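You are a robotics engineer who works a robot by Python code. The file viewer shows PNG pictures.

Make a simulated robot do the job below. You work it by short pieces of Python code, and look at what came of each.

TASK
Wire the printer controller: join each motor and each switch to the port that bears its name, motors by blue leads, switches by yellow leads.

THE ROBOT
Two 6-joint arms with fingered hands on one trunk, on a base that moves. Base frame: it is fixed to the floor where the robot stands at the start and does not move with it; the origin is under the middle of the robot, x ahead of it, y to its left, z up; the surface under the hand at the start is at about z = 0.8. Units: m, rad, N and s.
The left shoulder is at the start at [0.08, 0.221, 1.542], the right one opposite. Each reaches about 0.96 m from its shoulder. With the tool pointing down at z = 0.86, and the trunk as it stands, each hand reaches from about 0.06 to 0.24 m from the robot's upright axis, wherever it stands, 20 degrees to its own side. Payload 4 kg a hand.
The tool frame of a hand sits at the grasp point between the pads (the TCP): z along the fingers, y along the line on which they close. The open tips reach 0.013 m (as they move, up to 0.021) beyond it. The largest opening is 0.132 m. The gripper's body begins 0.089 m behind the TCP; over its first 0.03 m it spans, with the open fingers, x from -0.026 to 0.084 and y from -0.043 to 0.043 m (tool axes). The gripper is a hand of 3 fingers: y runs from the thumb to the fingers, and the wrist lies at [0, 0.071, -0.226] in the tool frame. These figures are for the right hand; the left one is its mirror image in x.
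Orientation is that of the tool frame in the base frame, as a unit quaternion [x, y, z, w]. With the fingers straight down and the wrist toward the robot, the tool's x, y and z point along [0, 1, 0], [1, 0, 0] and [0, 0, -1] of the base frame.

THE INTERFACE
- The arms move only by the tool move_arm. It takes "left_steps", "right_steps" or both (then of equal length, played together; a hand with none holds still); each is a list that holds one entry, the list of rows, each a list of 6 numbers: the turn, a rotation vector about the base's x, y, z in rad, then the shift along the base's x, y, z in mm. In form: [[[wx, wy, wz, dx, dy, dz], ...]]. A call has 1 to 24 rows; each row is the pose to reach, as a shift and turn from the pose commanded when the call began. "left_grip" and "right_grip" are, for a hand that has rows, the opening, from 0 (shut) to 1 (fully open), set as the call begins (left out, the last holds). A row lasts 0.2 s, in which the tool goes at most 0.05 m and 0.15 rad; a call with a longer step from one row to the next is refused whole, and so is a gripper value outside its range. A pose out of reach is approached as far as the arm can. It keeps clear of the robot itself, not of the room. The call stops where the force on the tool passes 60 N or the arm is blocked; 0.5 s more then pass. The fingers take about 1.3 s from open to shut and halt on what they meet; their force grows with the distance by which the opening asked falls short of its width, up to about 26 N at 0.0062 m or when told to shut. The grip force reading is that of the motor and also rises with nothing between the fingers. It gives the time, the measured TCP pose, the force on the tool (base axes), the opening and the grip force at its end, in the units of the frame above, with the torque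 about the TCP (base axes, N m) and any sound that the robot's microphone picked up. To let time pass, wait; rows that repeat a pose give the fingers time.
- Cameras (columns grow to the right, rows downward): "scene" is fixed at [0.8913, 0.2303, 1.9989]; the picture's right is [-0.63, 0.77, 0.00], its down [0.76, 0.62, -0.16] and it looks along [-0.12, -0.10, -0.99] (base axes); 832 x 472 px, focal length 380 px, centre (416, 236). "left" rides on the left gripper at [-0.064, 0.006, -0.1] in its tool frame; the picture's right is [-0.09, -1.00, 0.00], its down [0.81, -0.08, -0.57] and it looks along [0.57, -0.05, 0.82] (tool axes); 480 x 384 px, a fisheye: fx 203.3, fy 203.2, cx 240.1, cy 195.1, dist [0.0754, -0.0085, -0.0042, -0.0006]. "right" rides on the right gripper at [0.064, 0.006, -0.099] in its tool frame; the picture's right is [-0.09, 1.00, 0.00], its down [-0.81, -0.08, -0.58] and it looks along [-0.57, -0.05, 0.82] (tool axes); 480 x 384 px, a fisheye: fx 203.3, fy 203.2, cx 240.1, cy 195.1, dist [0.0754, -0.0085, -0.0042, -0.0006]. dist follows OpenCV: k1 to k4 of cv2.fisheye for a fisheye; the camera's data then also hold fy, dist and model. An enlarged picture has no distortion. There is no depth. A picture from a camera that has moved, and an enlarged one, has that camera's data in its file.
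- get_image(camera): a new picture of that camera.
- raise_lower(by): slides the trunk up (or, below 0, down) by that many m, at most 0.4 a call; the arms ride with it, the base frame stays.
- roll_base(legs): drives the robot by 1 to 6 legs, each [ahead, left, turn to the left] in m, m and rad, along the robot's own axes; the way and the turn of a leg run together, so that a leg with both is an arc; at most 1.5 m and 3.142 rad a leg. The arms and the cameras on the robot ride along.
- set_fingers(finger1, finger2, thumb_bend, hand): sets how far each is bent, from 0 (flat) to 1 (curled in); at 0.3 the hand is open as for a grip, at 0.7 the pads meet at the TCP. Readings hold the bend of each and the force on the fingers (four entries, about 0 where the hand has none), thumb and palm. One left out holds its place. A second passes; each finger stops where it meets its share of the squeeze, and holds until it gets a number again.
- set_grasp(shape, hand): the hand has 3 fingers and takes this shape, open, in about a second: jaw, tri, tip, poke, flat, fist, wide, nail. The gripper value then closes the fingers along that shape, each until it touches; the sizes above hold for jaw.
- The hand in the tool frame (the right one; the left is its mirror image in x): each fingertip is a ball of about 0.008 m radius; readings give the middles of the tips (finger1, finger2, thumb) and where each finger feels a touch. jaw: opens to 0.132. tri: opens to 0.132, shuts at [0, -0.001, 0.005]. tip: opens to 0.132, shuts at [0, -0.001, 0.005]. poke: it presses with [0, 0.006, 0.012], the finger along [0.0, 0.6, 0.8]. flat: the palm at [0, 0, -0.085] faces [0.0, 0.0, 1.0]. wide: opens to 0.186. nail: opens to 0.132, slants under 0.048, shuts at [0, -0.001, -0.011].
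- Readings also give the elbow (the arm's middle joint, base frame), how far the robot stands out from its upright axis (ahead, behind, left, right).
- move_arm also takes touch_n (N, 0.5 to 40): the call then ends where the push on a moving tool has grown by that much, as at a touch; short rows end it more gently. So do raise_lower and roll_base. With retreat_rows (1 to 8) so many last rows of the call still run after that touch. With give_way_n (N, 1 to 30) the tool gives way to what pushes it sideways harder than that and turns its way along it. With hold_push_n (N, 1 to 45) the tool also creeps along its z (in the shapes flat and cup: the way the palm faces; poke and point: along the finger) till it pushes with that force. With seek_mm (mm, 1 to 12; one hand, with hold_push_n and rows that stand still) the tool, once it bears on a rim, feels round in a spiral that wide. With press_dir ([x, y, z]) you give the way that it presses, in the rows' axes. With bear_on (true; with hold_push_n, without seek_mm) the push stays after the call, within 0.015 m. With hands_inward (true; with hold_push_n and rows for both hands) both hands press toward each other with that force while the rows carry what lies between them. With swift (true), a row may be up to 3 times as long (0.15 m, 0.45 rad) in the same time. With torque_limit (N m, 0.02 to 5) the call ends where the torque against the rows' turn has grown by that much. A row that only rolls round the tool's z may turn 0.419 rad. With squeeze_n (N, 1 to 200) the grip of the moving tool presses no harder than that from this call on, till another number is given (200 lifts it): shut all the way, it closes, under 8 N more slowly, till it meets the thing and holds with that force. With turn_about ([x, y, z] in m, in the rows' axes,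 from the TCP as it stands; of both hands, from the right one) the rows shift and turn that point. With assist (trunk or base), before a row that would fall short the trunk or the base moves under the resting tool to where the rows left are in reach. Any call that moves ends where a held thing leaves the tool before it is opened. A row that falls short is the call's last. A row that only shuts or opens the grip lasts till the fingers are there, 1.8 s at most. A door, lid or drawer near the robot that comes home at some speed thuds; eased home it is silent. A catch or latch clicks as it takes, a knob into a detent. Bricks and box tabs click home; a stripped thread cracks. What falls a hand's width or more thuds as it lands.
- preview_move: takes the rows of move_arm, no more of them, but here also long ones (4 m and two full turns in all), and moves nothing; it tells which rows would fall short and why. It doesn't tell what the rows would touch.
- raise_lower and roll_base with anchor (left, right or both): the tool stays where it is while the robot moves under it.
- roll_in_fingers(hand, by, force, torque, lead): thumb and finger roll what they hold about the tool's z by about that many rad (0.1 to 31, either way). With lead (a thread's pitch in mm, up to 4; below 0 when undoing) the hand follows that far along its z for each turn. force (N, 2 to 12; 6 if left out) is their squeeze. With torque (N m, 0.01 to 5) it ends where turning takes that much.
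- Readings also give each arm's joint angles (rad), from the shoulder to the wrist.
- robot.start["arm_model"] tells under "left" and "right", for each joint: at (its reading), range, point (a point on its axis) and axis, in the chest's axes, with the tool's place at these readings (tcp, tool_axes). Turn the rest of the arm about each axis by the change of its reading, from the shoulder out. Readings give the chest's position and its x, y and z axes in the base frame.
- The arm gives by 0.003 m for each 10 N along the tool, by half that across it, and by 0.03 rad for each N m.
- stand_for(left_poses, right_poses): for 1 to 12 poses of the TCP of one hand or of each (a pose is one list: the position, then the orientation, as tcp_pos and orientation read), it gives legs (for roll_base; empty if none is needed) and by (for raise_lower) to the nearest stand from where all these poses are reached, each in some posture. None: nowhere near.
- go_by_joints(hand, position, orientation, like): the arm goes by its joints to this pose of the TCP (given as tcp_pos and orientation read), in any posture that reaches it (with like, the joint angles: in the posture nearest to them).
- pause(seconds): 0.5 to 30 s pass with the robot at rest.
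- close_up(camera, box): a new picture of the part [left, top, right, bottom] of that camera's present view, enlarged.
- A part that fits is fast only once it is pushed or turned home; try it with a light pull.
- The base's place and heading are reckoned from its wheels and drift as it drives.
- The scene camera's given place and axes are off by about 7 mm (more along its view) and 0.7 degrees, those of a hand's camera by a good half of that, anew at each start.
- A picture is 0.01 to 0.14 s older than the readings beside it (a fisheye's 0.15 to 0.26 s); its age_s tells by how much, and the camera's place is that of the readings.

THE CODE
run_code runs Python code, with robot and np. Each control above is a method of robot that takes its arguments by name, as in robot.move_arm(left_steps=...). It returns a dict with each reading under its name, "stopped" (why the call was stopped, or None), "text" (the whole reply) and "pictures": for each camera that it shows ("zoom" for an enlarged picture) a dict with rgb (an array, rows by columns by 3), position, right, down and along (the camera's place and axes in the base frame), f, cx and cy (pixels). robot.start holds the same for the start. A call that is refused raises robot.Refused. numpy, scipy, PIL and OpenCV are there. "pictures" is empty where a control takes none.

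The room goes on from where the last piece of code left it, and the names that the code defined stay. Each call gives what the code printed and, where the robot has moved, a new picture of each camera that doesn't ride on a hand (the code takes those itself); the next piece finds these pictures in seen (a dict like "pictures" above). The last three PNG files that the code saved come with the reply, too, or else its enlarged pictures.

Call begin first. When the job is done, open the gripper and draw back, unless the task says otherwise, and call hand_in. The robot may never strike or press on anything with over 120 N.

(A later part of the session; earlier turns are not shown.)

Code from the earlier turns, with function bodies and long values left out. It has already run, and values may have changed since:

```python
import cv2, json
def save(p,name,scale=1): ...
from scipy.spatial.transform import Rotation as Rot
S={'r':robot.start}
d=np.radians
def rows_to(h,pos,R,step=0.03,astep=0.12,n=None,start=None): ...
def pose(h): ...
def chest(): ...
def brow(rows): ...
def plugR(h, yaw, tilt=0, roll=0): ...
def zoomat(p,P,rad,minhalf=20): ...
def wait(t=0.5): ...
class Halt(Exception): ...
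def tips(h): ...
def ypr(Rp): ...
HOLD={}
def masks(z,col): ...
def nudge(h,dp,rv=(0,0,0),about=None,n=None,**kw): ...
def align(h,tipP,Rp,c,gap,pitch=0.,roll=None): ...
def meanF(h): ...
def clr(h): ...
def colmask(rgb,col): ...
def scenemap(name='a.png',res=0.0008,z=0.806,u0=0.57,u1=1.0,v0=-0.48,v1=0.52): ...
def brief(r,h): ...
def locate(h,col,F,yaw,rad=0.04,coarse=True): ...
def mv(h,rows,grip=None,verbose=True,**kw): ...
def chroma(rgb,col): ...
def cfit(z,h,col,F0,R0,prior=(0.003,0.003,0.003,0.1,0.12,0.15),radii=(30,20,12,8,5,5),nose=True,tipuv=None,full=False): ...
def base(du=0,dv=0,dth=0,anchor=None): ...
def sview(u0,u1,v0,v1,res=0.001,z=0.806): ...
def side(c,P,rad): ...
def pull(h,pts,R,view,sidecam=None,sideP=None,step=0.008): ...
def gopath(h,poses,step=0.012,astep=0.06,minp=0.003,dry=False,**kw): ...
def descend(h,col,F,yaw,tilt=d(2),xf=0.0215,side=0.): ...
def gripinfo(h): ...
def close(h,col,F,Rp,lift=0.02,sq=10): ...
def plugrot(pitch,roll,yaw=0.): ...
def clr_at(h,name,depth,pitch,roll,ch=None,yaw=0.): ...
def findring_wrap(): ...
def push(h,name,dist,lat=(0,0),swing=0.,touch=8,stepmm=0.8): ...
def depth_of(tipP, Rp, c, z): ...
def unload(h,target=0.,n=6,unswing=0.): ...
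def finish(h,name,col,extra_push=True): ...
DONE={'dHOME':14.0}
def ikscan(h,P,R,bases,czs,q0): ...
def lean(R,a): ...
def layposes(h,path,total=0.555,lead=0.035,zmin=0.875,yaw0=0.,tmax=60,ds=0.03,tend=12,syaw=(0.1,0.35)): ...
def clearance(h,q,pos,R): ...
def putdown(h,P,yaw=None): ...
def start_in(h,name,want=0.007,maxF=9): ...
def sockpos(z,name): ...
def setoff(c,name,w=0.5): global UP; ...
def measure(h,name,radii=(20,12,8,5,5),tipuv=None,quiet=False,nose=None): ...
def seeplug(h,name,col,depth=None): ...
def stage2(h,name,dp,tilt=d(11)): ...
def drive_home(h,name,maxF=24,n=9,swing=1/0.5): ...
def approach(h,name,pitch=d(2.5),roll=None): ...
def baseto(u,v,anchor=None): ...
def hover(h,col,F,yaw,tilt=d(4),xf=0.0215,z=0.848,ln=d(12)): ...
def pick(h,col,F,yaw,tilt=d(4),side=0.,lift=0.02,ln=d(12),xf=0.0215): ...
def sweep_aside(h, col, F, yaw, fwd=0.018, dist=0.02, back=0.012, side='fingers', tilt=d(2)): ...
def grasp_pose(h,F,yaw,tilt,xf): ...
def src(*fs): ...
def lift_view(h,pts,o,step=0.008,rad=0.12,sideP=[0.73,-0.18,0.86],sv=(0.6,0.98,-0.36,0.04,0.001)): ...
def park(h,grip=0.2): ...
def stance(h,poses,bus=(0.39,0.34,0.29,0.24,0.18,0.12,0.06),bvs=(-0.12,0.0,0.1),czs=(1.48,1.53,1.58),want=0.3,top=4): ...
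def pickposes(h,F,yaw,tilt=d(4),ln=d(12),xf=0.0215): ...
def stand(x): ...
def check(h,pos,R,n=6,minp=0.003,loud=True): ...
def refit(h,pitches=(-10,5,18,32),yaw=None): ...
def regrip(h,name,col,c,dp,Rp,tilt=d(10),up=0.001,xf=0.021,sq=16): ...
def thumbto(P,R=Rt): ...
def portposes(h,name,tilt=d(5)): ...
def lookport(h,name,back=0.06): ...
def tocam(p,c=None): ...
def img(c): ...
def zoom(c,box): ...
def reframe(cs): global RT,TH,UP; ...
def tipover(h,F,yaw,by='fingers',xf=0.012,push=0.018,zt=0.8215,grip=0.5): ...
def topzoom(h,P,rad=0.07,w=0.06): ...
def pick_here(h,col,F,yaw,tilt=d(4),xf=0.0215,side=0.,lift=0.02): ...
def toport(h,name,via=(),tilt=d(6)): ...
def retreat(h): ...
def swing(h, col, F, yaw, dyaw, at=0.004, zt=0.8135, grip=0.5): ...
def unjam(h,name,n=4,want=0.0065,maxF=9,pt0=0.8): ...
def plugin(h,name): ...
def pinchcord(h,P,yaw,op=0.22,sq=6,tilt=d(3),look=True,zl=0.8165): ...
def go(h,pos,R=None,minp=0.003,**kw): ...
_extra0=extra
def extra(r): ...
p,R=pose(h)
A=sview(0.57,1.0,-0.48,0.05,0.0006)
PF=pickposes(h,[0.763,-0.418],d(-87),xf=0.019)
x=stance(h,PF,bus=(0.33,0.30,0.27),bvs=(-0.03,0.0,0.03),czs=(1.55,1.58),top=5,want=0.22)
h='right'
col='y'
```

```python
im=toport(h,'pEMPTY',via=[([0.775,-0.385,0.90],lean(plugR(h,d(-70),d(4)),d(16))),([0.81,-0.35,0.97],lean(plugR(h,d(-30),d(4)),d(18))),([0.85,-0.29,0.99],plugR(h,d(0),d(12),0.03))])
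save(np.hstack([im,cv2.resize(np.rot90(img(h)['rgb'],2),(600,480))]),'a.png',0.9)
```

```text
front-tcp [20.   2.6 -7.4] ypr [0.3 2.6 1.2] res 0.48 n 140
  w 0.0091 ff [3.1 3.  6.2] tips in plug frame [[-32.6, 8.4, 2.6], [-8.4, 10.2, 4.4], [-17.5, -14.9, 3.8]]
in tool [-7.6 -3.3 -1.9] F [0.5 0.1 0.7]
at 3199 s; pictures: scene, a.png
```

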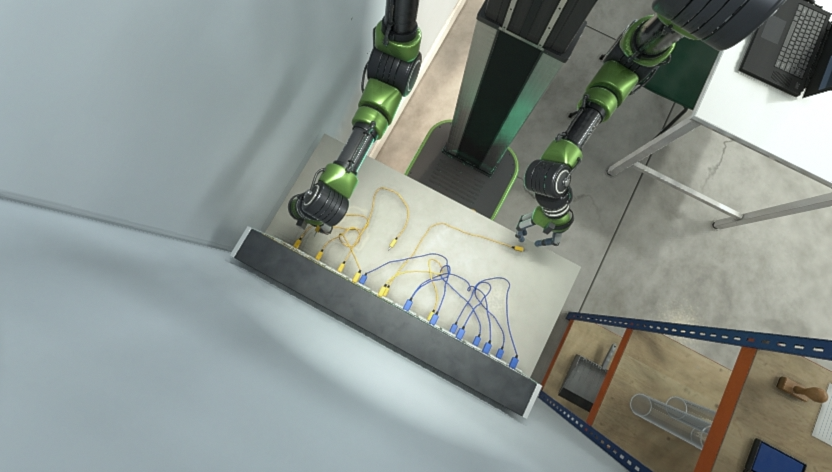

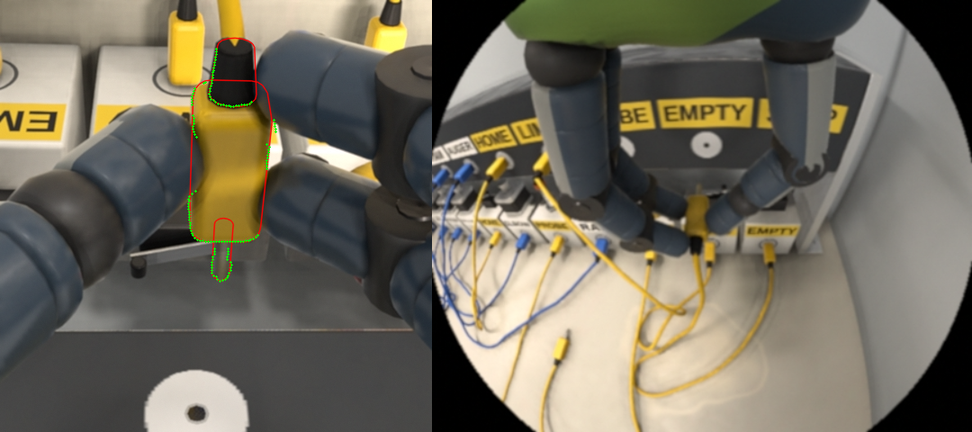

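```python
plugin('right','pEMPTY')
```

```text
front-tcp [20.7  1.8 -8.2] ypr [-0.   1.5  0.2] res 0.47 n 148 | ring r 13.24 n 120 off [-3.4  4.3 -1.2] | tip-sock [-15.4  -0.2  -0.6]
front-tcp [19.9  2.3 -8.5] ypr [0.1 0.6 1.3] res 0.46 n 154 | ring r 13.05 n 114 off [-2.8  4.4 -1.1] | tip-sock [-4.1  0.4 -0. ]
  F [-2.6  0.2  0.2] clear 14.0
  depth 3.5 ypr [-0.6  4.2  0.6] tip-sock [ 2.  -0.4  1.6]
  F [-4.3  1.1  0.1] clear 12.8
  depth 4.9 ypr [-0.3  3.7 -0.7] tip-sock [ 3.8 -0.4  1.4]
  F [-4.2  1.4  0.6] clear 9.2
  depth 7.6 ypr [ 0.1  2.7 -0.5] tip-sock [ 5.9 -0.4  1.9]
  in socket: depth 7.7 of 14.1 ypr [-0.2  2.8  0.7] res 0.40 ring n 98
  in socket: depth 7.7 of 14.1 ypr [-0.3  3.  -0. ] res 0.35 ring n 98
  regrip error [-0.7 -2.2  0.3]
  F after closing [ 0.3 -0.7 -0.1]
  w 0.0082 ff [ 7.   5.  13.2] tips in plug frame [[-32.3, 10.2, -2.7], [-8.6, 10.7, -0.8], [-19.3, -13.2, 1.4]]
  F [-4.2 -2.2 -0.6] clear 9.7
  depth 7.9 ypr [-3.3  2.5  0.7] snap False
  F [-7.5 -0.5 -0.7] clear 8.1
  depth 8.2 ypr [-2.8  3.9 -1.2] snap False
  F [-10.2  -0.1   0.2] clear 9.5
  depth 8.8 ypr [-1.8  3.1  1.4] snap False
  F [-13.3  -0.    0.2] clear 6.9
  depth 9.7 ypr [-2.2  3.7 -1.4] snap False
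['heard: snap']
  F [-10.   -0.4  -2.2] clear 4.1
  depth 13.7 ypr [-2.5  2.6 -1.6] snap True
  F [-12.6   1.1  -0.4] clear 4.5
  depth 14.0 ypr [-1.6  2.2 -2.4] snap False
  pull test [2.8 1.1 1. ]
  in socket: depth 14.1 of 14.1 ypr [-0.9  0.9 -4.5] res 0.38 ring n 98
at 3240 s; pictures: scene, a.png
```

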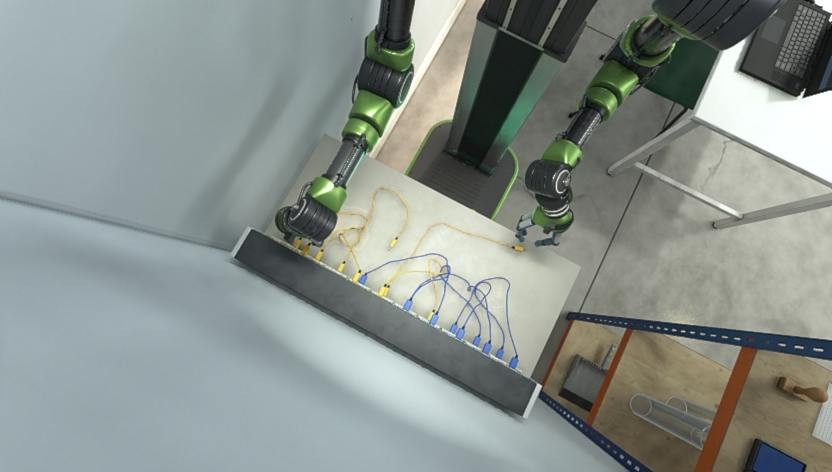

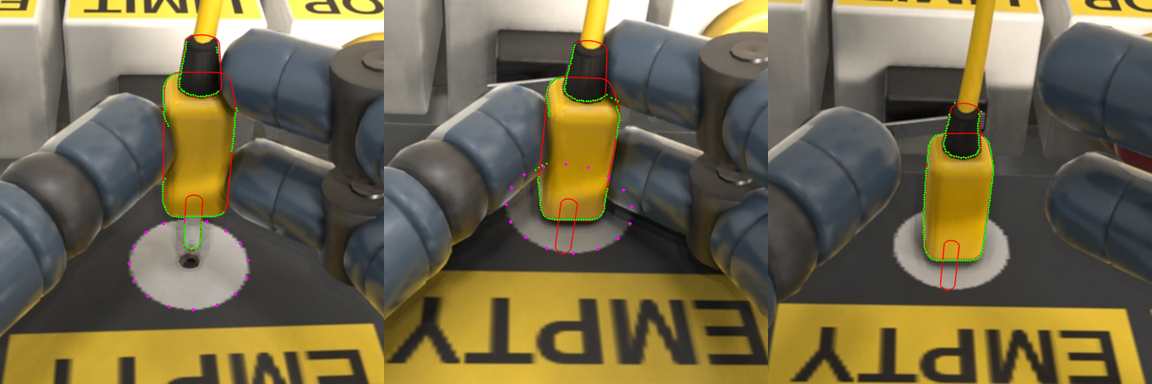

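```python
h='right'
p,R=pose(h); go(h,[0.84,p[1],1.02],lean(R,d(12)),step=0.02)
go(h,[0.73,-0.35,1.0],plugR(h,0,d(25)),step=0.03)
A=sview(0.57,1.0,-0.48,0.05,0.0006); save(A,'a.png')
x=stance(h,pickposes(h,[0.818,-0.072],d(-5)),bus=(0.305,),bvs=(0.005,0.04),czs=(1.55,1.58),top=5,want=0.22)
```

```text
0.50 @ 0.31 0.01 1.58 | 0.51 @ 0.30 0.01 1.58 | 0.42 @ 0.30 0.01 1.55 | 0.53 @ 0.30 0.04 1.58 | 0.44 @ 0.30 0.04 1.55
at 3244 s; pictures: scene, a.png
```

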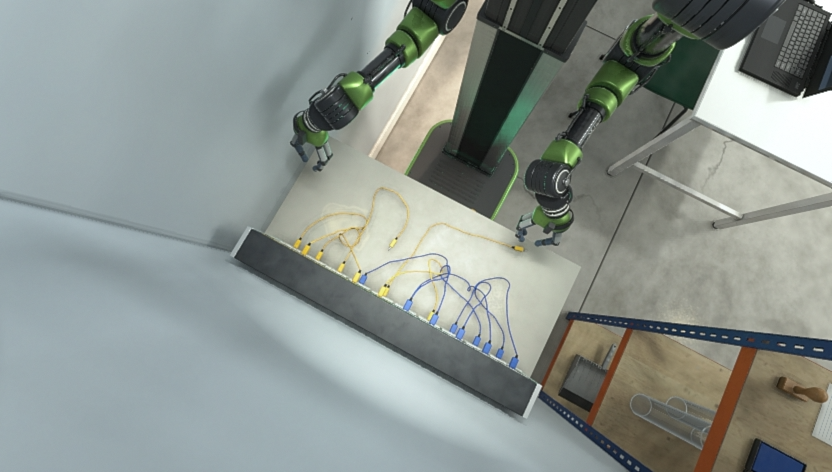

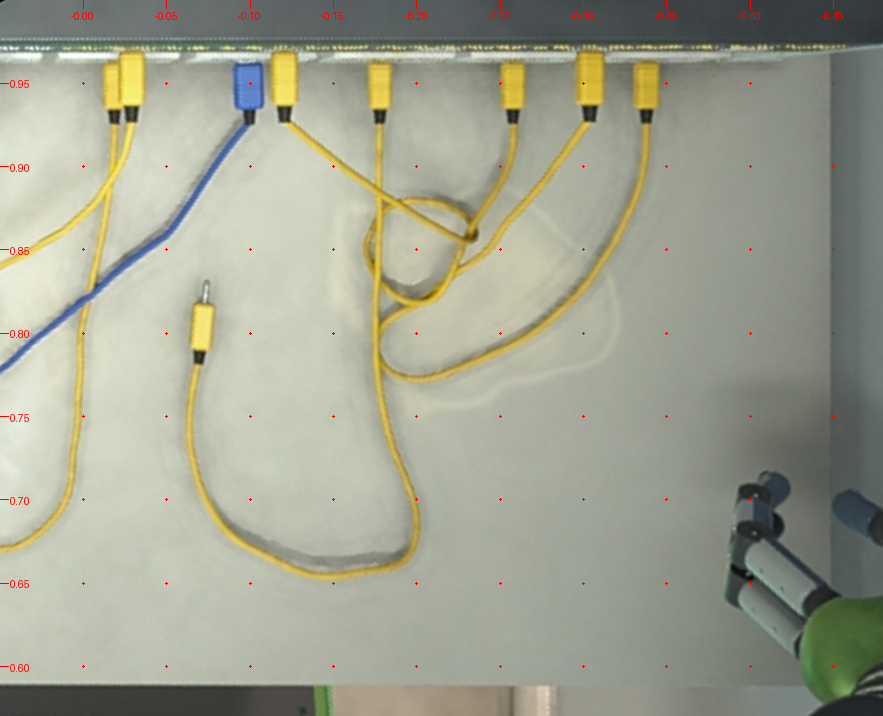

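```python
h='right'; col='y'
go(h,[0.77,-0.17,0.93],plugR(h,0,d(22)),step=0.03)
pick(h,col,[0.818,-0.072],d(-5),xf=0.0205); print(ypr(plugR(h,0,0)@HOLD[h]['R']).round(1))
```

```text
plug [ 0.8192 -0.0673  0.8065] [-6.2  0.1 -2. ] res 0.28 n 204
  plug [ 0.8185 -0.0666  0.8065] [-6.1 -0.1 -2.4] res 0.33 n 227
right pos [ 0.7976 -0.0663  0.8154] F [-0.  -0.6  0.8] w 0.0199 g 0.1 stop=stopped in row 16 (right hand): the force on the tool change 
  tip heights [0.81   0.8116 0.8103] ff [0.1, 0.0, 0.0, 0.0, 4.7, 0.0] F [-1.7 -0.1  4.5]
  plug [ 0.8178 -0.0675  0.8065] [-6.3 -0.  -2.5] res 0.34 n 221
  plug front in tool [-19.8  -1.7   9.8] tips y [ 0.017   0.0169 -0.0184]
front-tcp [20.4 -0.4 -7.9] ypr [-4.9  0.  -4.3] res 0.51 n 153
  w 0.0111 ff [4.  4.4 8.4] tips in plug frame [[-34.3, 8.4, 3.0], [-9.8, 12.0, 4.6], [-18.2, -14.9, 3.7]]
[-6.9 -3.8 -6.7]
at 3260 s; pictures: scene, a.png
```

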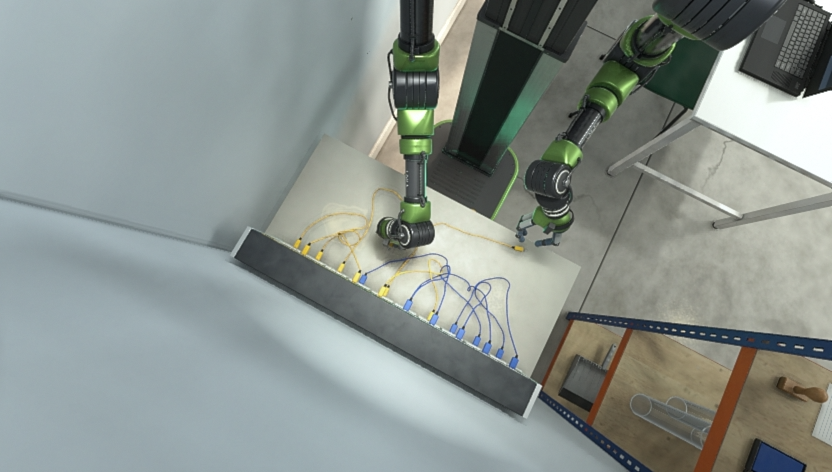

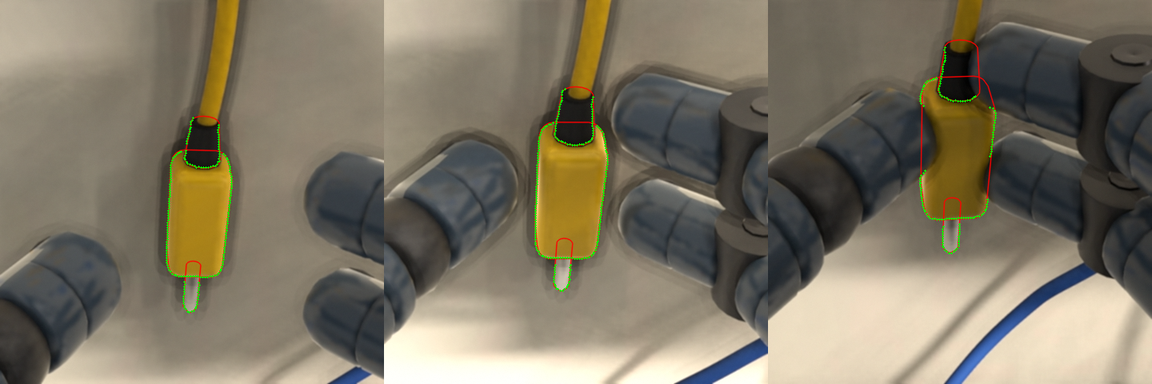

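```python
im=toport(h,'pSTOP',via=[([0.795,-0.08,0.90],plugR(h,d(4),d(14),0.03)),([0.80,-0.16,0.98],plugR(h,d(4),d(22),0.03)),([0.81,-0.31,0.99],plugR(h,d(6),d(14),0.03))])
save(np.hstack([im,cv2.resize(np.rot90(img(h)['rgb'],2),(600,480))]),'a.png',0.9); print(clr(h))
```

```text
front-tcp [22.   2.7 -7. ] ypr [ 0.7  2.9 -3.3] res 0.41 n 139
  w 0.0111 ff [3.8 4.5 8.2] tips in plug frame [[-35.7, 7.2, 3.3], [-11.2, 11.0, 4.3], [-20.6, -15.2, 4.2]]
in tool [-7.3 -2.6 -5.5] F [ 0.4 -0.5 -1. ]
[0.0768 0.1747 0.1176]
at 3278 s; pictures: scene, a.png
```

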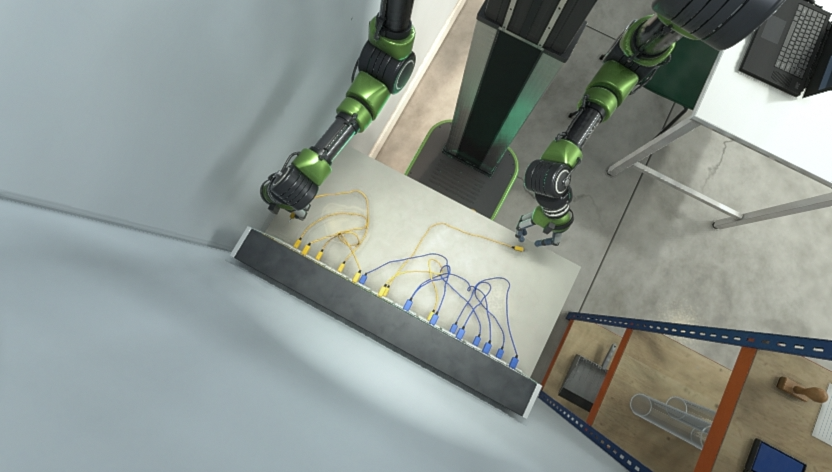

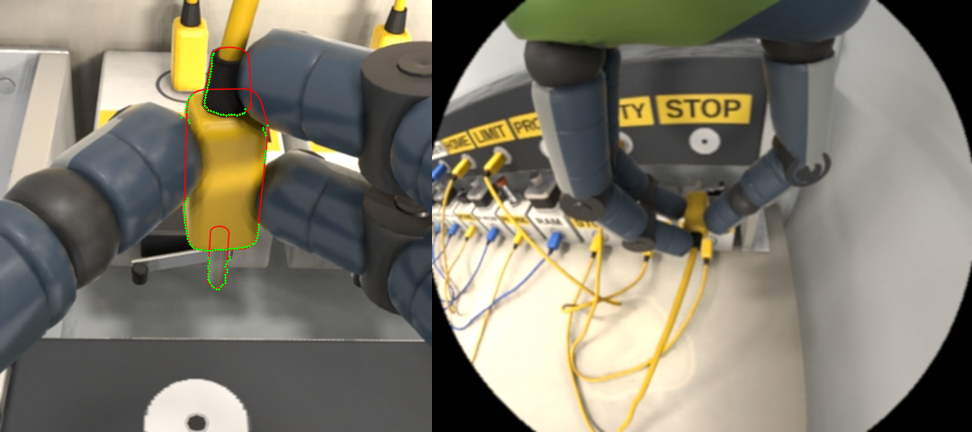

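```python
plugin('right','pSTOP')
```

```text
front-tcp [22.5  0.3 -7.7] ypr [ 0.   1.7 -4.1] res 0.53 n 164 | ring r 13.22 n 120 off [-4.2  2.3 -0.7] | tip-sock [-14.1  -1.2  -1.1]
front-tcp [22.2  2.1 -8.2] ypr [ 0.1  1.1 -3.4] res 0.45 n 146 | ring r 13.00 n 111 off [-3.6  4.  -0.6] | tip-sock [-3.7  0.7  0.8]
  F [-3.7  0.1  0.6] clear 15.5
  depth 4.0 ypr [-0.5  4.2 -5.2] tip-sock [ 3.  -0.6  1.3]
  F [-4.2  0.6 -0.1] clear 13.8
  depth 4.9 ypr [-0.1  3.1 -5. ] tip-sock [ 3.7 -0.5  1.3]
  F [-3.6 -0.  -0.2] clear 12.0
  depth 7.3 ypr [-0.6  3.8 -5.6] tip-sock [ 6.3 -0.5  1.5]
  in socket: depth 7.4 of 14.1 ypr [ 0.2  3.3 -4.8] res 0.42 ring n 97
  in socket: depth 7.3 of 14.1 ypr [ 0.3  3.2 -4.5] res 0.43 ring n 97
  regrip error [ 1.6 -0.1 -0.3]
  F after closing [-0.4  0.4 -0.1]
  w 0.0113 ff [ 6.8  7.  13.7] tips in plug frame [[-32.5, 7.8, 1.4], [-8.7, 9.4, 1.8], [-16.7, -15.8, 0.2]]
  F [-5.6  0.  -0.6] clear 8.4
  depth 7.9 ypr [-0.1  3.1 -6. ] snap False
  F [-7.1  0.1  0.6] clear 8.3
  depth 8.5 ypr [-0.4  3.8 -6.6] snap False
  F [-9.8  0.9 -1. ] clear 6.2
  depth 9.2 ypr [ 1.   2.1 -3.5] snap False
  F [-10.9   0.1  -1.4] clear 7.2
  depth 9.9 ypr [ 0.5  2.4 -3.6] snap False
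['heard: snap']
  F [-9.9  0.5 -0.9] clear 2.7
  depth 14.1 ypr [ 0.5  1.  -1.5] snap True
  F [-11.4   0.7  -1.6] clear 2.6
  depth 14.0 ypr [ 0.8  0.9 -1.8] snap False
  pull test [ 2.5  1.4 -1.1]
  in socket: depth 14.2 of 14.1 ypr [-0.3  0.9 -4.7] res 0.38 ring n 98
at 3320 s; pictures: scene, a.png
```

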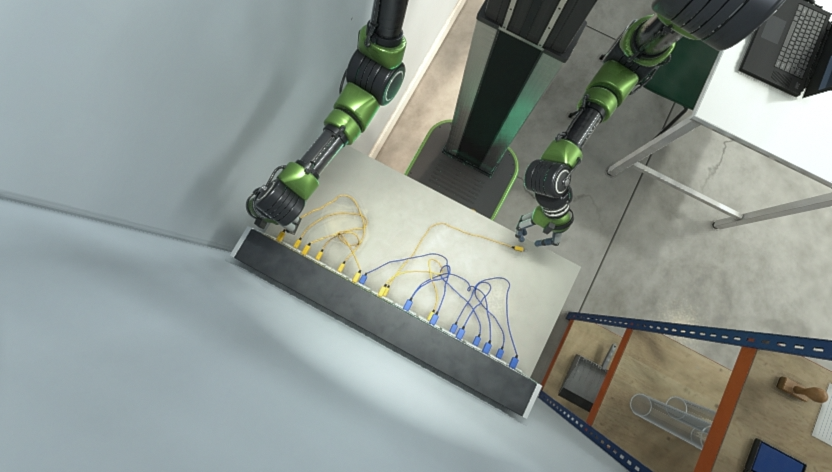

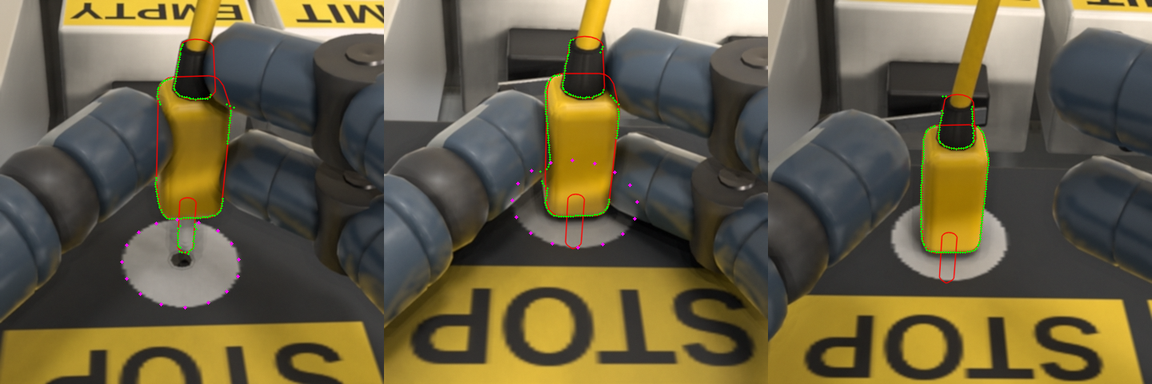

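```python
h='right'
p,R=pose(h); go(h,[0.84,p[1],1.02],lean(R,d(12)),step=0.02)
park('right'); print(pose('right')[0])
A=scenemap()
h='left'
PY=pickposes(h,[0.631,0.302],d(100))
x=stance(h,PY,bus=(0.30,0.24,0.18,0.12),bvs=(0.005,-0.06,0.08),czs=(1.52,1.58),top=8,want=0.22)
x=stance(h,portposes(h,'pPROBE'),bus=(0.34,0.30,0.25),bvs=(0.005,-0.06,-0.11),czs=(1.58,),top=8,want=0.22)
```

```text
[ 0.6411 -0.2635  1.002 ]
0.17 @ 0.18 -0.06 1.58 | 0.13 @ 0.18 0.01 1.58 | 0.12 @ 0.18 0.08 1.58 | 0.10 @ 0.24 -0.06 1.58 | 0.09 @ 0.30 -0.06 1.58 | 0.07 @ 0.24 0.01 1.58 | 0.06 @ 0.24 0.08 1.58 | 0.06 @ 0.12 -0.06 1.52
0.26 @ 0.34 -0.11 1.58
at 3324 s; pictures: scene, a.png
```

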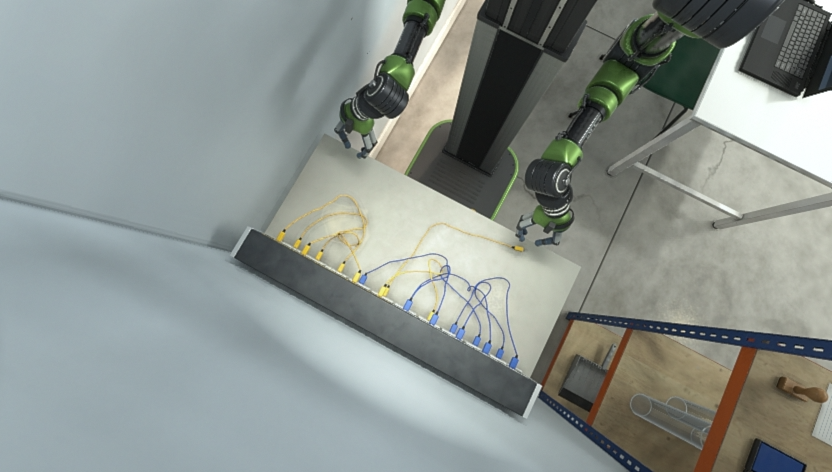

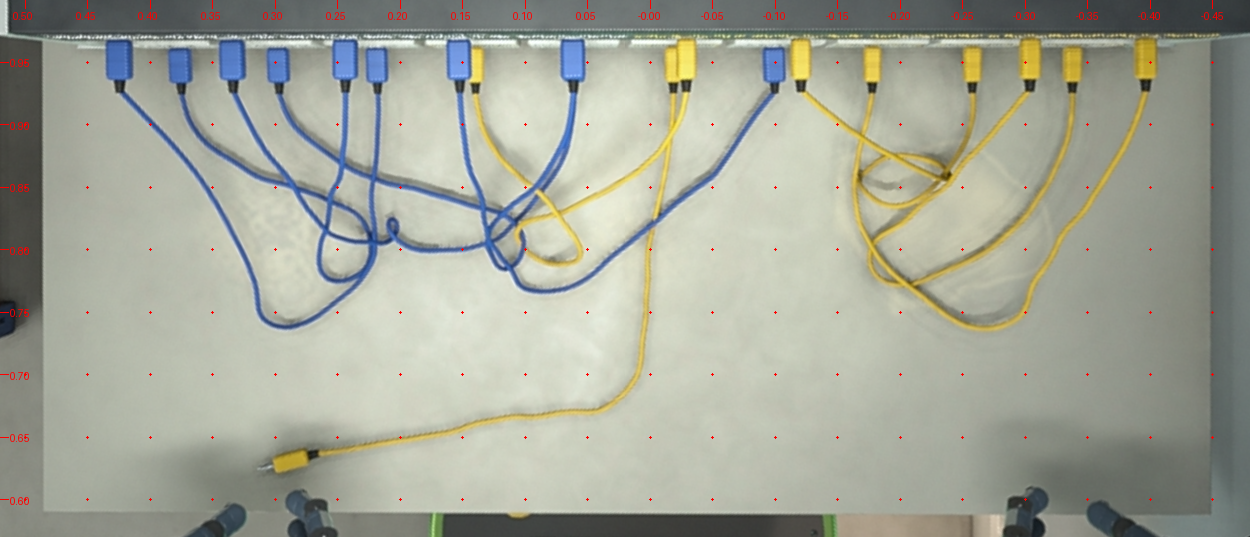

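```python
x=stance('left',PY,bus=(0.24,0.21,0.18,0.15),bvs=(-0.12,-0.09),czs=(1.55,1.58),top=8,want=0.2)
PYr=pickposes('right',[0.631,0.302],d(100))
x=stance('right',PYr,bus=(0.24,0.18,0.12,0.06,0.0),bvs=(0.12,0.2,0.3),czs=(1.48,1.53,1.58),top=8,want=0.25)
for yw in (90,80,70):
    print(yw); stance('left',pickposes('left',[0.631,0.302],d(yw)),bus=(0.24,0.21,0.18,0.15),bvs=(-0.06,0.0),czs=(1.55,1.58),top=3,want=0.2)
```

```text
0.23 @ 0.18 -0.12 1.58
0.69 @ 0.24 0.12 1.58 | 0.70 @ 0.24 0.12 1.53 | 0.62 @ 0.24 0.12 1.48 | 0.60 @ 0.18 0.12 1.53 | 0.61 @ 0.24 0.20 1.58 | 0.52 @ 0.18 0.12 1.48 | 0.52 @ 0.24 0.20 1.53 | 0.48 @ 0.18 0.20 1.58
90
0.19 @ 0.15 0.00 1.58 | 0.18 @ 0.18 -0.06 1.58 | 0.18 @ 0.15 -0.06 1.58
80
0.22 @ 0.18 -0.06 1.58 | 0.21 @ 0.15 0.00 1.58 | 0.26 @ 0.15 -0.06 1.58
70
0.24 @ 0.24 -0.06 1.58 | 0.24 @ 0.21 -0.06 1.58 | 0.20 @ 0.18 0.00 1.58
at 3324 s; pictures: none, as the robot has not moved
```

```python
baseto(0.22,0.11); print(chest()[0],pose('left')[0],pose('right')[0])
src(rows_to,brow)
def prev(h,P,R):
    r=robot.preview_move(**{h+'_steps':brow(rows_to(h,np.array(P,float),R,n=6))}); print(r['text'][:500])
prev('left',[0.45,0.52,0.97],plugR('left',d(25),d(15)))
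```

```text
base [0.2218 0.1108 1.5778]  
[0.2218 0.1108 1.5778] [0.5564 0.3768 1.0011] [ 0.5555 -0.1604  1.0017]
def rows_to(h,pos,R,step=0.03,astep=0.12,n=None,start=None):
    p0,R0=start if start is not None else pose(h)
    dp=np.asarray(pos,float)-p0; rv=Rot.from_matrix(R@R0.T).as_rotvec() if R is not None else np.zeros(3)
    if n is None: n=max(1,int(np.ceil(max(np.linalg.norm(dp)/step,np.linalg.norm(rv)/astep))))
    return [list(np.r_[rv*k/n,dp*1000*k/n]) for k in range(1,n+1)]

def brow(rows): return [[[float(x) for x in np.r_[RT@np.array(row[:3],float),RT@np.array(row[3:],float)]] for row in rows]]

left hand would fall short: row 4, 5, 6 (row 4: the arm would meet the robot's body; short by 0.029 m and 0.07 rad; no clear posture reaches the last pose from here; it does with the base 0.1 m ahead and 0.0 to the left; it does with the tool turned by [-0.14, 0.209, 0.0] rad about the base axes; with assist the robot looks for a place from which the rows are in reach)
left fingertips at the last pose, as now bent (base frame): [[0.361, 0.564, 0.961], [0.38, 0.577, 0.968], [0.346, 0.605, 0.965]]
at 3326 s; pictures: scene
```

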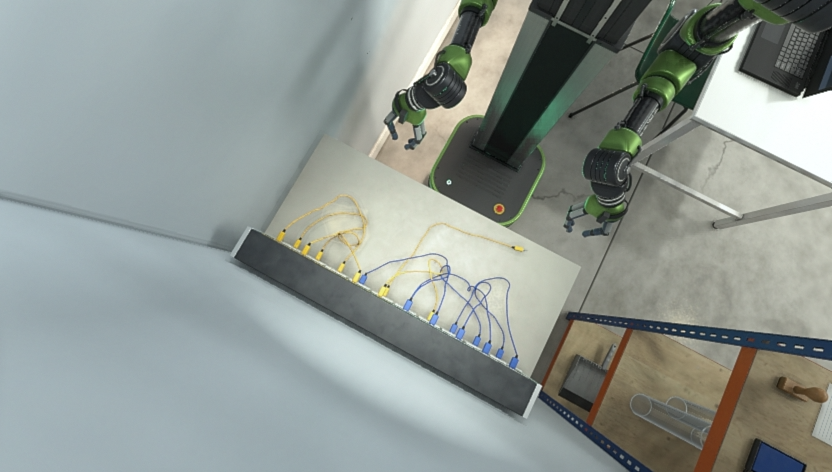

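```python
def prev(h,P,R):
    r=robot.preview_move(**{h+'_steps':brow(rows_to(h,np.array(P,float),R,n=6))}); print(np.round(P,2),r['text'].split('\n')[0][:170])
for P,yw,tl in [([0.52,0.53,0.98],50,20),([0.50,0.55,0.96],70,20),([0.55,0.55,1.0],40,30),([0.44,0.54,0.93],80,15)]:
    prev('left',P,plugR('left',d(yw),d(tl))); print(check('left',np.array(P),plugR('left',d(yw),d(tl))))
```

```text
[0.52 0.53 0.98] every row is in reach
True
[0.5  0.55 0.96] every row is in reach
True
[0.55 0.55 1.  ] left hand would fall short: row 5, 6 (row 5: the arm would meet the robot's body; short by 0.005 m and 0.017 rad; another posture of the arm reaches the last pose; with a
True
[0.44 0.54 0.93] left hand would fall short: row 5, 6 (row 5: the arm would meet the robot's body; short by 0.035 m and 0.227 rad; another posture of the arm reaches the last pose; with a
True
at 3326 s; pictures: scene
```

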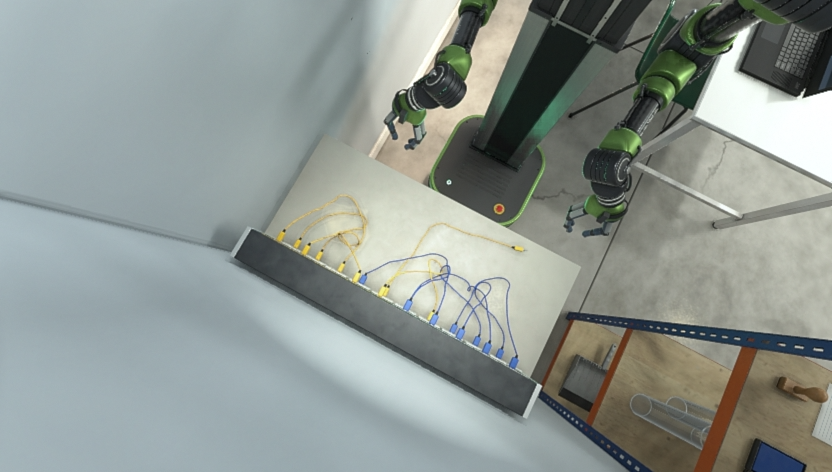

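```python
go('left',[0.50,0.55,0.96],plugR('left',d(70),d(20)),step=0.03)
h='right'
wp=[([0.64,0.0,0.94],lean(plugR(h,d(50),d(6)),d(15))),([0.64,0.18,0.90],lean(plugR(h,d(90),d(6)),d(8)))]+PYr
rows=[]
p0,R0=pose(h)
for P,R in wp: rows.append(list(np.r_[Rot.from_matrix(R@R0.T).as_rotvec(),(np.array(P)-p0)*1000]))
r=robot.preview_move(right_steps=brow(rows)); print(r['text'][:700])
```

```text
every row is in reach
right fingertips at the last pose, as now bent (base frame): [[0.565, 0.365, 0.806], [0.554, 0.386, 0.808], [0.598, 0.396, 0.807]]
at 3329 s; pictures: scene
```

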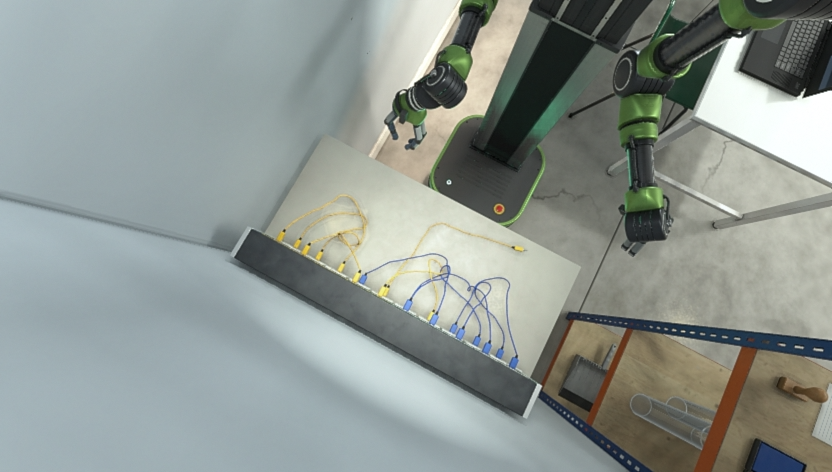

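```python
h='right'; col='y'
for P,R in wp[:2]: go(h,P,R,step=0.03,astep=0.12)
F,yaw,im0=hover(h,col,[0.631,0.302],d(100),ln=d(4))
save(np.hstack([im0,cv2.resize(np.rot90(img(h)['rgb'],2),(600,480))]),'a.png',0.9)
```

```text
plug [0.6279 0.3081 0.8062] [104.1  -1.2  -1.1] res 0.45 n 211
at 3337 s; pictures: scene, a.png
```

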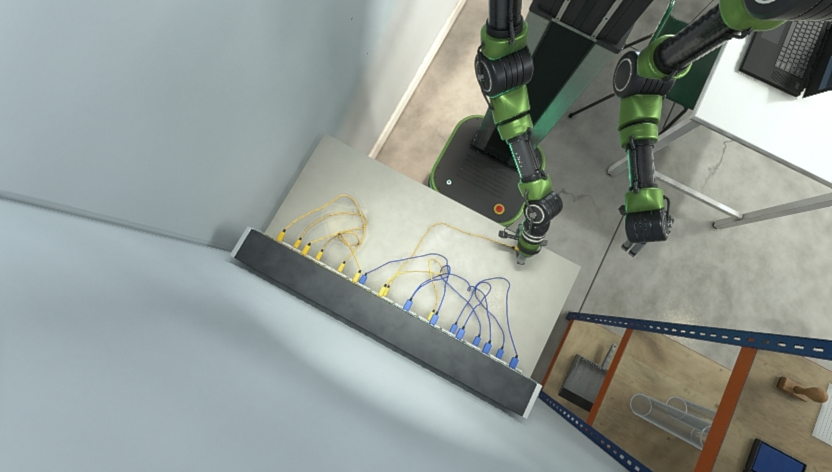

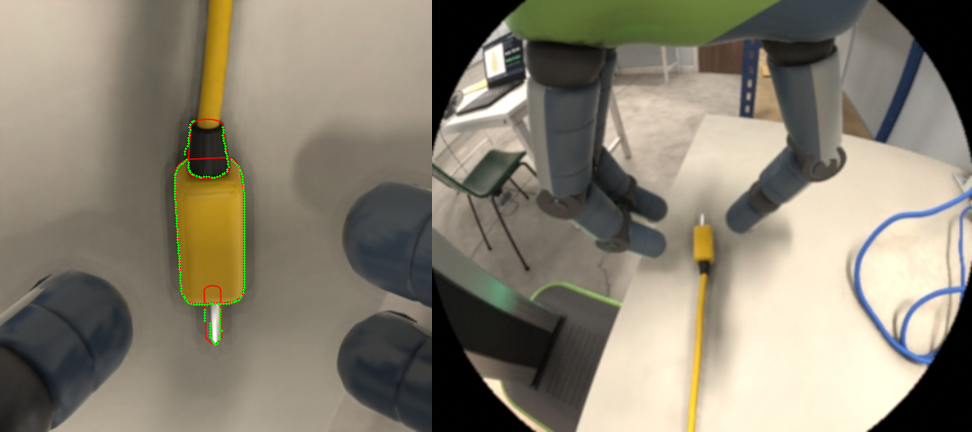

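```python
F,Rp,im1=descend(h,col,F,yaw,tilt=d(4),xf=0.0205)
if tips(h)[:,2].min()>0.8125: save(np.hstack([im0,im1]),'a.png',0.8); raise Halt('stopped high')
tipP,Rp,c,im2,z=close(h,col,F,Rp); print(ypr(plugR(h,0,0)@HOLD[h]['R']).round(1))
save(np.hstack([im1,im2]),'a.png',0.8)
```

```text
plug [0.629  0.3087 0.8064] [104.1  -0.6  -1.4] res 0.37 n 220
right pos [0.6358 0.2897 0.815 ] F [-0.1 -0.6  2. ] w 0.0189 g 0.0 stop=stopped in row 16 (right hand): the force on the tool change 
  tip heights [0.8099 0.8118 0.8107] ff [0.6, 0.0, 0.1, 0.0, 3.2, 0.0] F [ 0.3 -1.1  3.8]
  plug [0.629  0.307  0.8064] [104.2  -0.6  -1.1] res 0.30 n 214
  plug front in tool [-17.9  -0.3   9.6] tips y [ 0.0165  0.0167 -0.0181]
front-tcp [-7.1 17.9 -7.5] ypr [106.   -1.1  -0.8] res 0.42 n 158
  w 0.009 ff [3.2 3.3 6.6] tips in plug frame [[-32.2, 8.2, 1.4], [-7.5, 10.9, 2.7], [-17.5, -15.8, 2.6]]
[-6.4 -4.6 -2.4]
at 3348 s; pictures: scene, a.png
```

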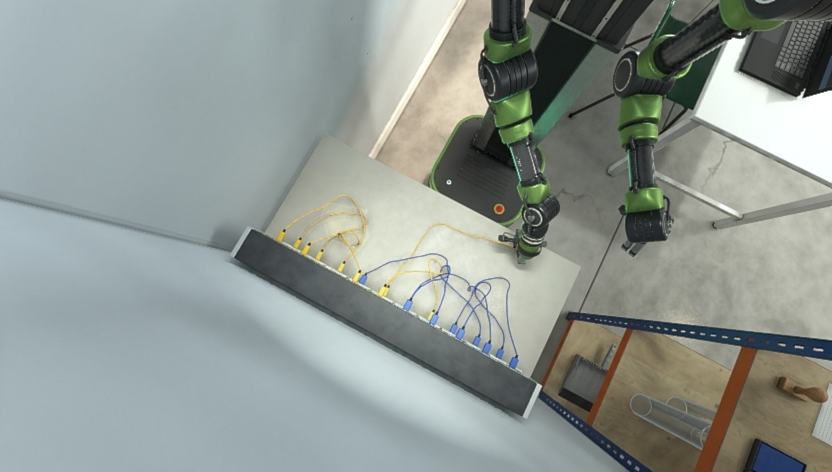

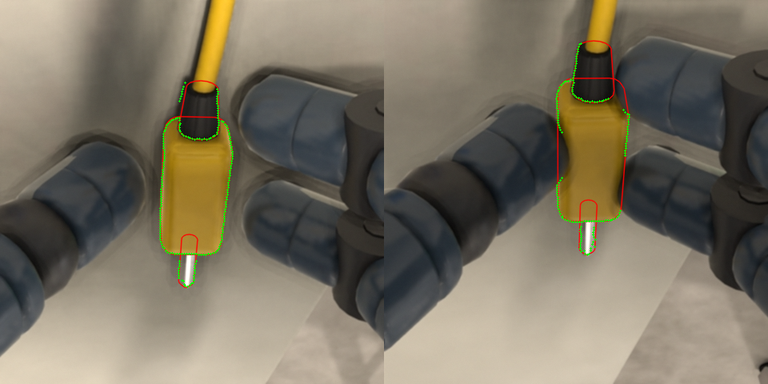

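```python
h='right'
r=gopath(h,[([0.675,0.20,0.92],lean(plugR(h,d(90),d(6),0.03),d(8))),([0.73,0.05,0.99],lean(plugR(h,d(50),d(6),0.03),d(16))),([0.78,-0.10,1.0],plugR(h,d(15),d(20),0.03))],step=0.008,astep=0.07,touch_n=3)
print(pose(h)[0],S['r']['right_width'])
if r['stopped']: raise Halt('touch')
c=chest()[0]; base(0.295-c[0],0.04-c[1],anchor='right'); print(chest()[0],pose(h)[0],pose('left')[0])
im=toport(h,'pPROBE',via=[([0.81,-0.165,1.0],plugR(h,d(8),d(14),0.03))])
save(np.hstack([im,cv2.resize(np.rot90(img(h)['rgb'],2),(600,480))]),'a.png',0.9); print(clr(h))
```

```text
[ 0.7803 -0.101   1.0017] 0.0092
base [0.2945 0.0408 1.5775]  
[0.2945 0.0408 1.5775] [ 0.7806 -0.102   1.0034] [0.5735 0.478  0.9587]
front-tcp [19.4  1.8 -8.3] ypr [-0.5  4.  -2. ] res 0.49 n 134
  w 0.0095 ff [3.2 3.7 6.8] tips in plug frame [[-32.2, 7.7, 4.8], [-7.6, 11.2, 5.2], [-16.7, -15.8, 4.4]]
in tool [-8.2 -2.1 -4.8] F [-0.4  0.2 -0.2]
[0.0756 0.1745 0.266 ]
at 3377 s; pictures: scene, a.png
```

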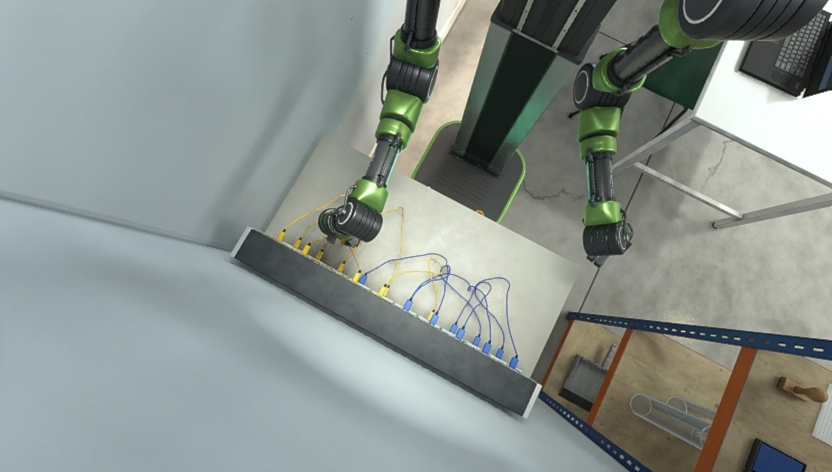

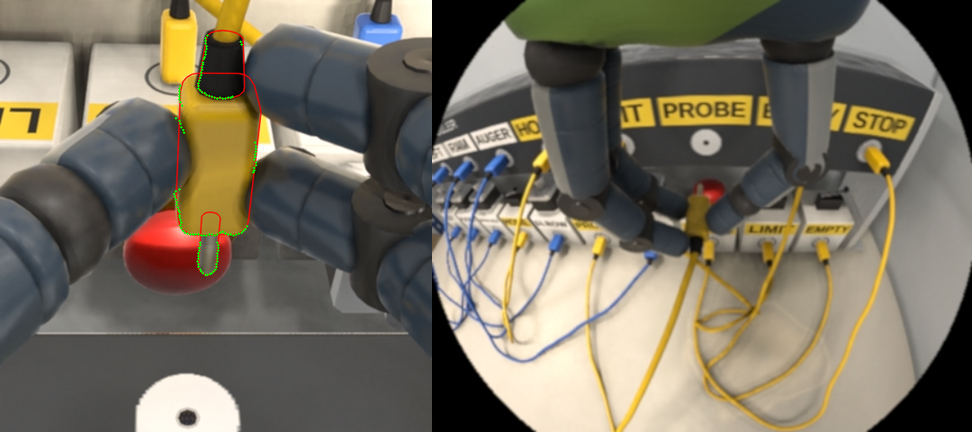

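```python
plugin('right','pPROBE')
```

```text
front-tcp [19.   2.4 -9.4] ypr [-0.1  0.6  1.5] res 0.47 n 127 | ring r 13.20 n 120 off [-4.   4.  -1.7] | tip-sock [-14.5   1.1  -1.4]
front-tcp [18.8  1.  -6.6] ypr [ 0.2  1.6 -2.3] res 0.46 n 137 | ring r 13.08 n 114 off [-3.5  3.1 -0.7] | tip-sock [-4.5  0.6 -0.6]
  F [-3.2  1.   0. ] clear 12.7
  depth 4.0 ypr [-0.2  7.  -2.5] tip-sock [ 3.3 -0.4  1.1]
  F [-3.2 -0.3  0. ] clear 11.9
  depth 5.4 ypr [-0.3  6.5 -3.6] tip-sock [ 4.9 -0.4  1.1]
  F [-6.5  1.1 -0.2] clear 9.5
  depth 8.2 ypr [ 0.1  4.7 -5.1] tip-sock [ 7.4 -0.4  1.4]
  in socket: depth 8.0 of 14.1 ypr [ 0.2  3.9 -4.5] res 0.63 ring n 97
  in socket: depth 8.1 of 14.1 ypr [-0.1  4.3 -4.8] res 0.47 ring n 97
  regrip error [-0.4 -0.6 -0.6]
  F after closing [-1.4  0.2 -0.1]
  w 0.0085 ff [ 6.6  5.7 11.8] tips in plug frame [[-35.2, 7.7, 3.3], [-10.0, 10.3, 3.9], [-17.6, -15.0, 0.7]]
  F [-5.9  1.3 -0.4] clear 8.9
  depth 8.3 ypr [-0.9  4.3 -7.9] snap False
  F [-9.9  2.  -0.6] clear 8.1
  depth 9.5 ypr [ 0.1  3.7 -7.1] snap False
  F [-11.8   0.6  -0.2] clear 7.4
  depth 10.0 ypr [-0.3  5.  -7.9] snap False
['heard: snap']
  F [-8.1  2.  -1.2] clear 4.1
  depth 13.9 ypr [-0.3  3.1 -7. ] snap True
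  F [-10.    1.4  -1.4] clear 3.8
  depth 14.1 ypr [-0.3  3.  -6.7] snap False
  pull test [ 3.5  1.1 -1.3]
  in socket: depth 14.2 of 14.1 ypr [-0.6  0.4 -8.4] res 0.44 ring n 98
at 3418 s; pictures: scene, a.png
```

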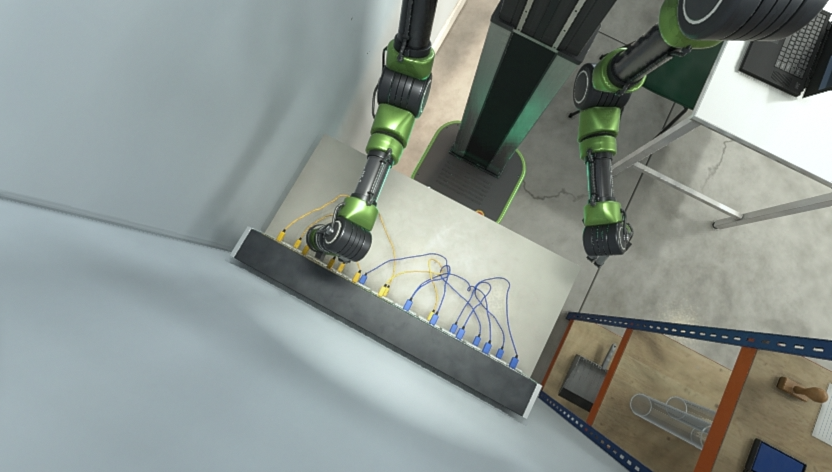

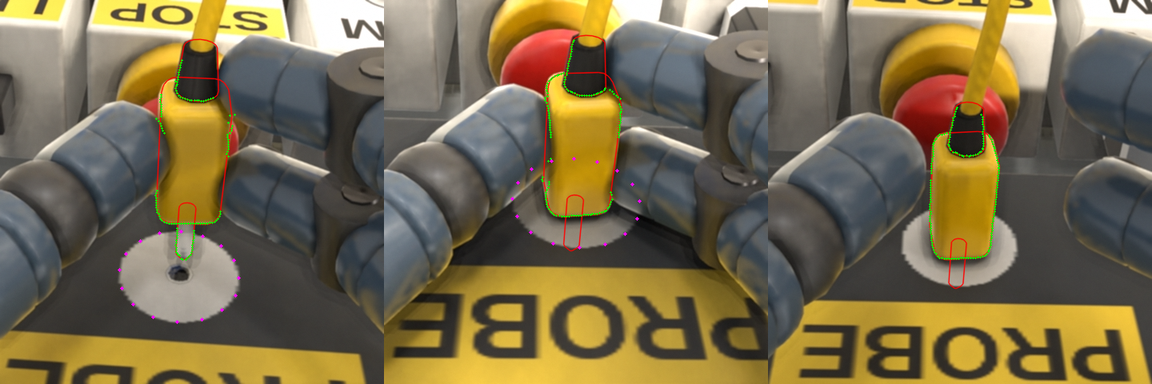

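```python
h='right'
p,R=pose(h); go(h,[0.84,p[1],1.03],lean(R,d(12)),step=0.02)
park('right',grip=1.0)
A=scenemap(res=0.0007,u0=0.66)
print(DONE)
```

```text
{'dHOME': 14.0, 'dPROBE': np.float64(13.9), 'dLIFT': np.float64(12.2), 'dAUGER': np.float64(12.5), 'dSHOULDER': np.float64(12.6), 'dELBOW': np.float64(12.5), 'pHOME': np.float64(14.1), 'pLIFT': np.float64(12.8), 'pSHOULDER': np.float64(12.8), 'pAUGER': np.float64(12.8), 'pELBOW': np.float64(12.6), 'pRAM': np.float64(12.6), 'dRAM': np.float64(12.2), 'dSTOP': np.float64(13.9), 'dLIMIT': np.float64(14.1), 'dEMPTY': np.float64(13.9), 'pLIMIT': np.float64(13.8), 'pEMPTY': np.float64(14.1), 'pSTOP': np.float64(14.2), 'pPROBE': np.float64(14.2)}
at 3421 s; pictures: scene, a.png
```

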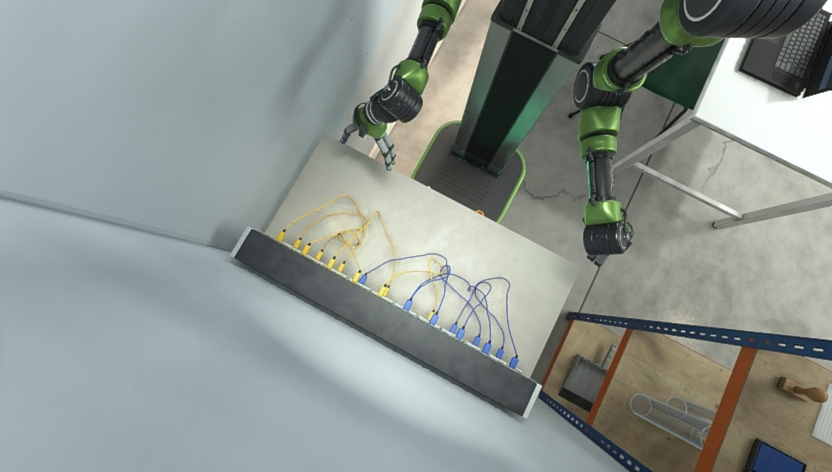

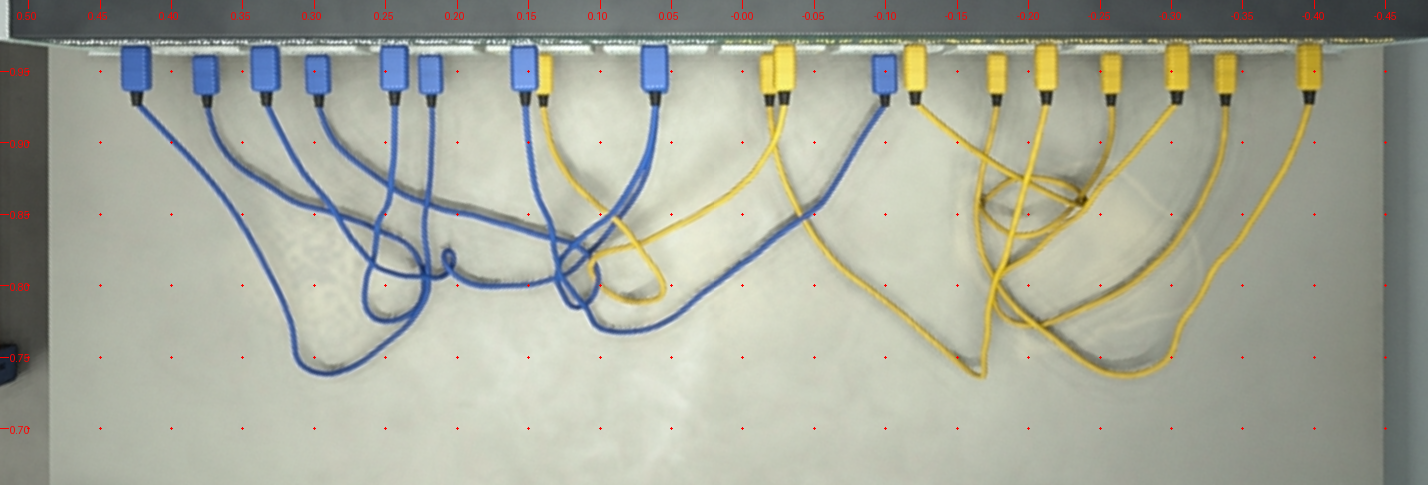

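```python
park('left',grip=1.0)
go('right',[0.745,-0.21,0.985],plugR('right',0,d(25)),step=0.03); go('left',[0.745,0.235,0.985],plugR('left',0,d(25)),step=0.03); wait(0.8)
def front(h,name):
    c=zoom(h,[110,70,370,330]); im=np.rot90(c['rgb'],2) if False else c['rgb']; return im
pr=img('right'); pl=img('left')
zr=zoomat(pr,np.array([0.93,-0.21,0.885]),0.21); zl=zoomat(pl,np.array([0.93,0.22,0.885]),0.21)
save(np.rot90(zl['rgb'],2).copy(),'a.png',2.0); save(np.rot90(zr['rgb'],2).copy(),'b.png',2.0)
```

```text
at 3427 s; pictures: scene, a.png, b.png
```

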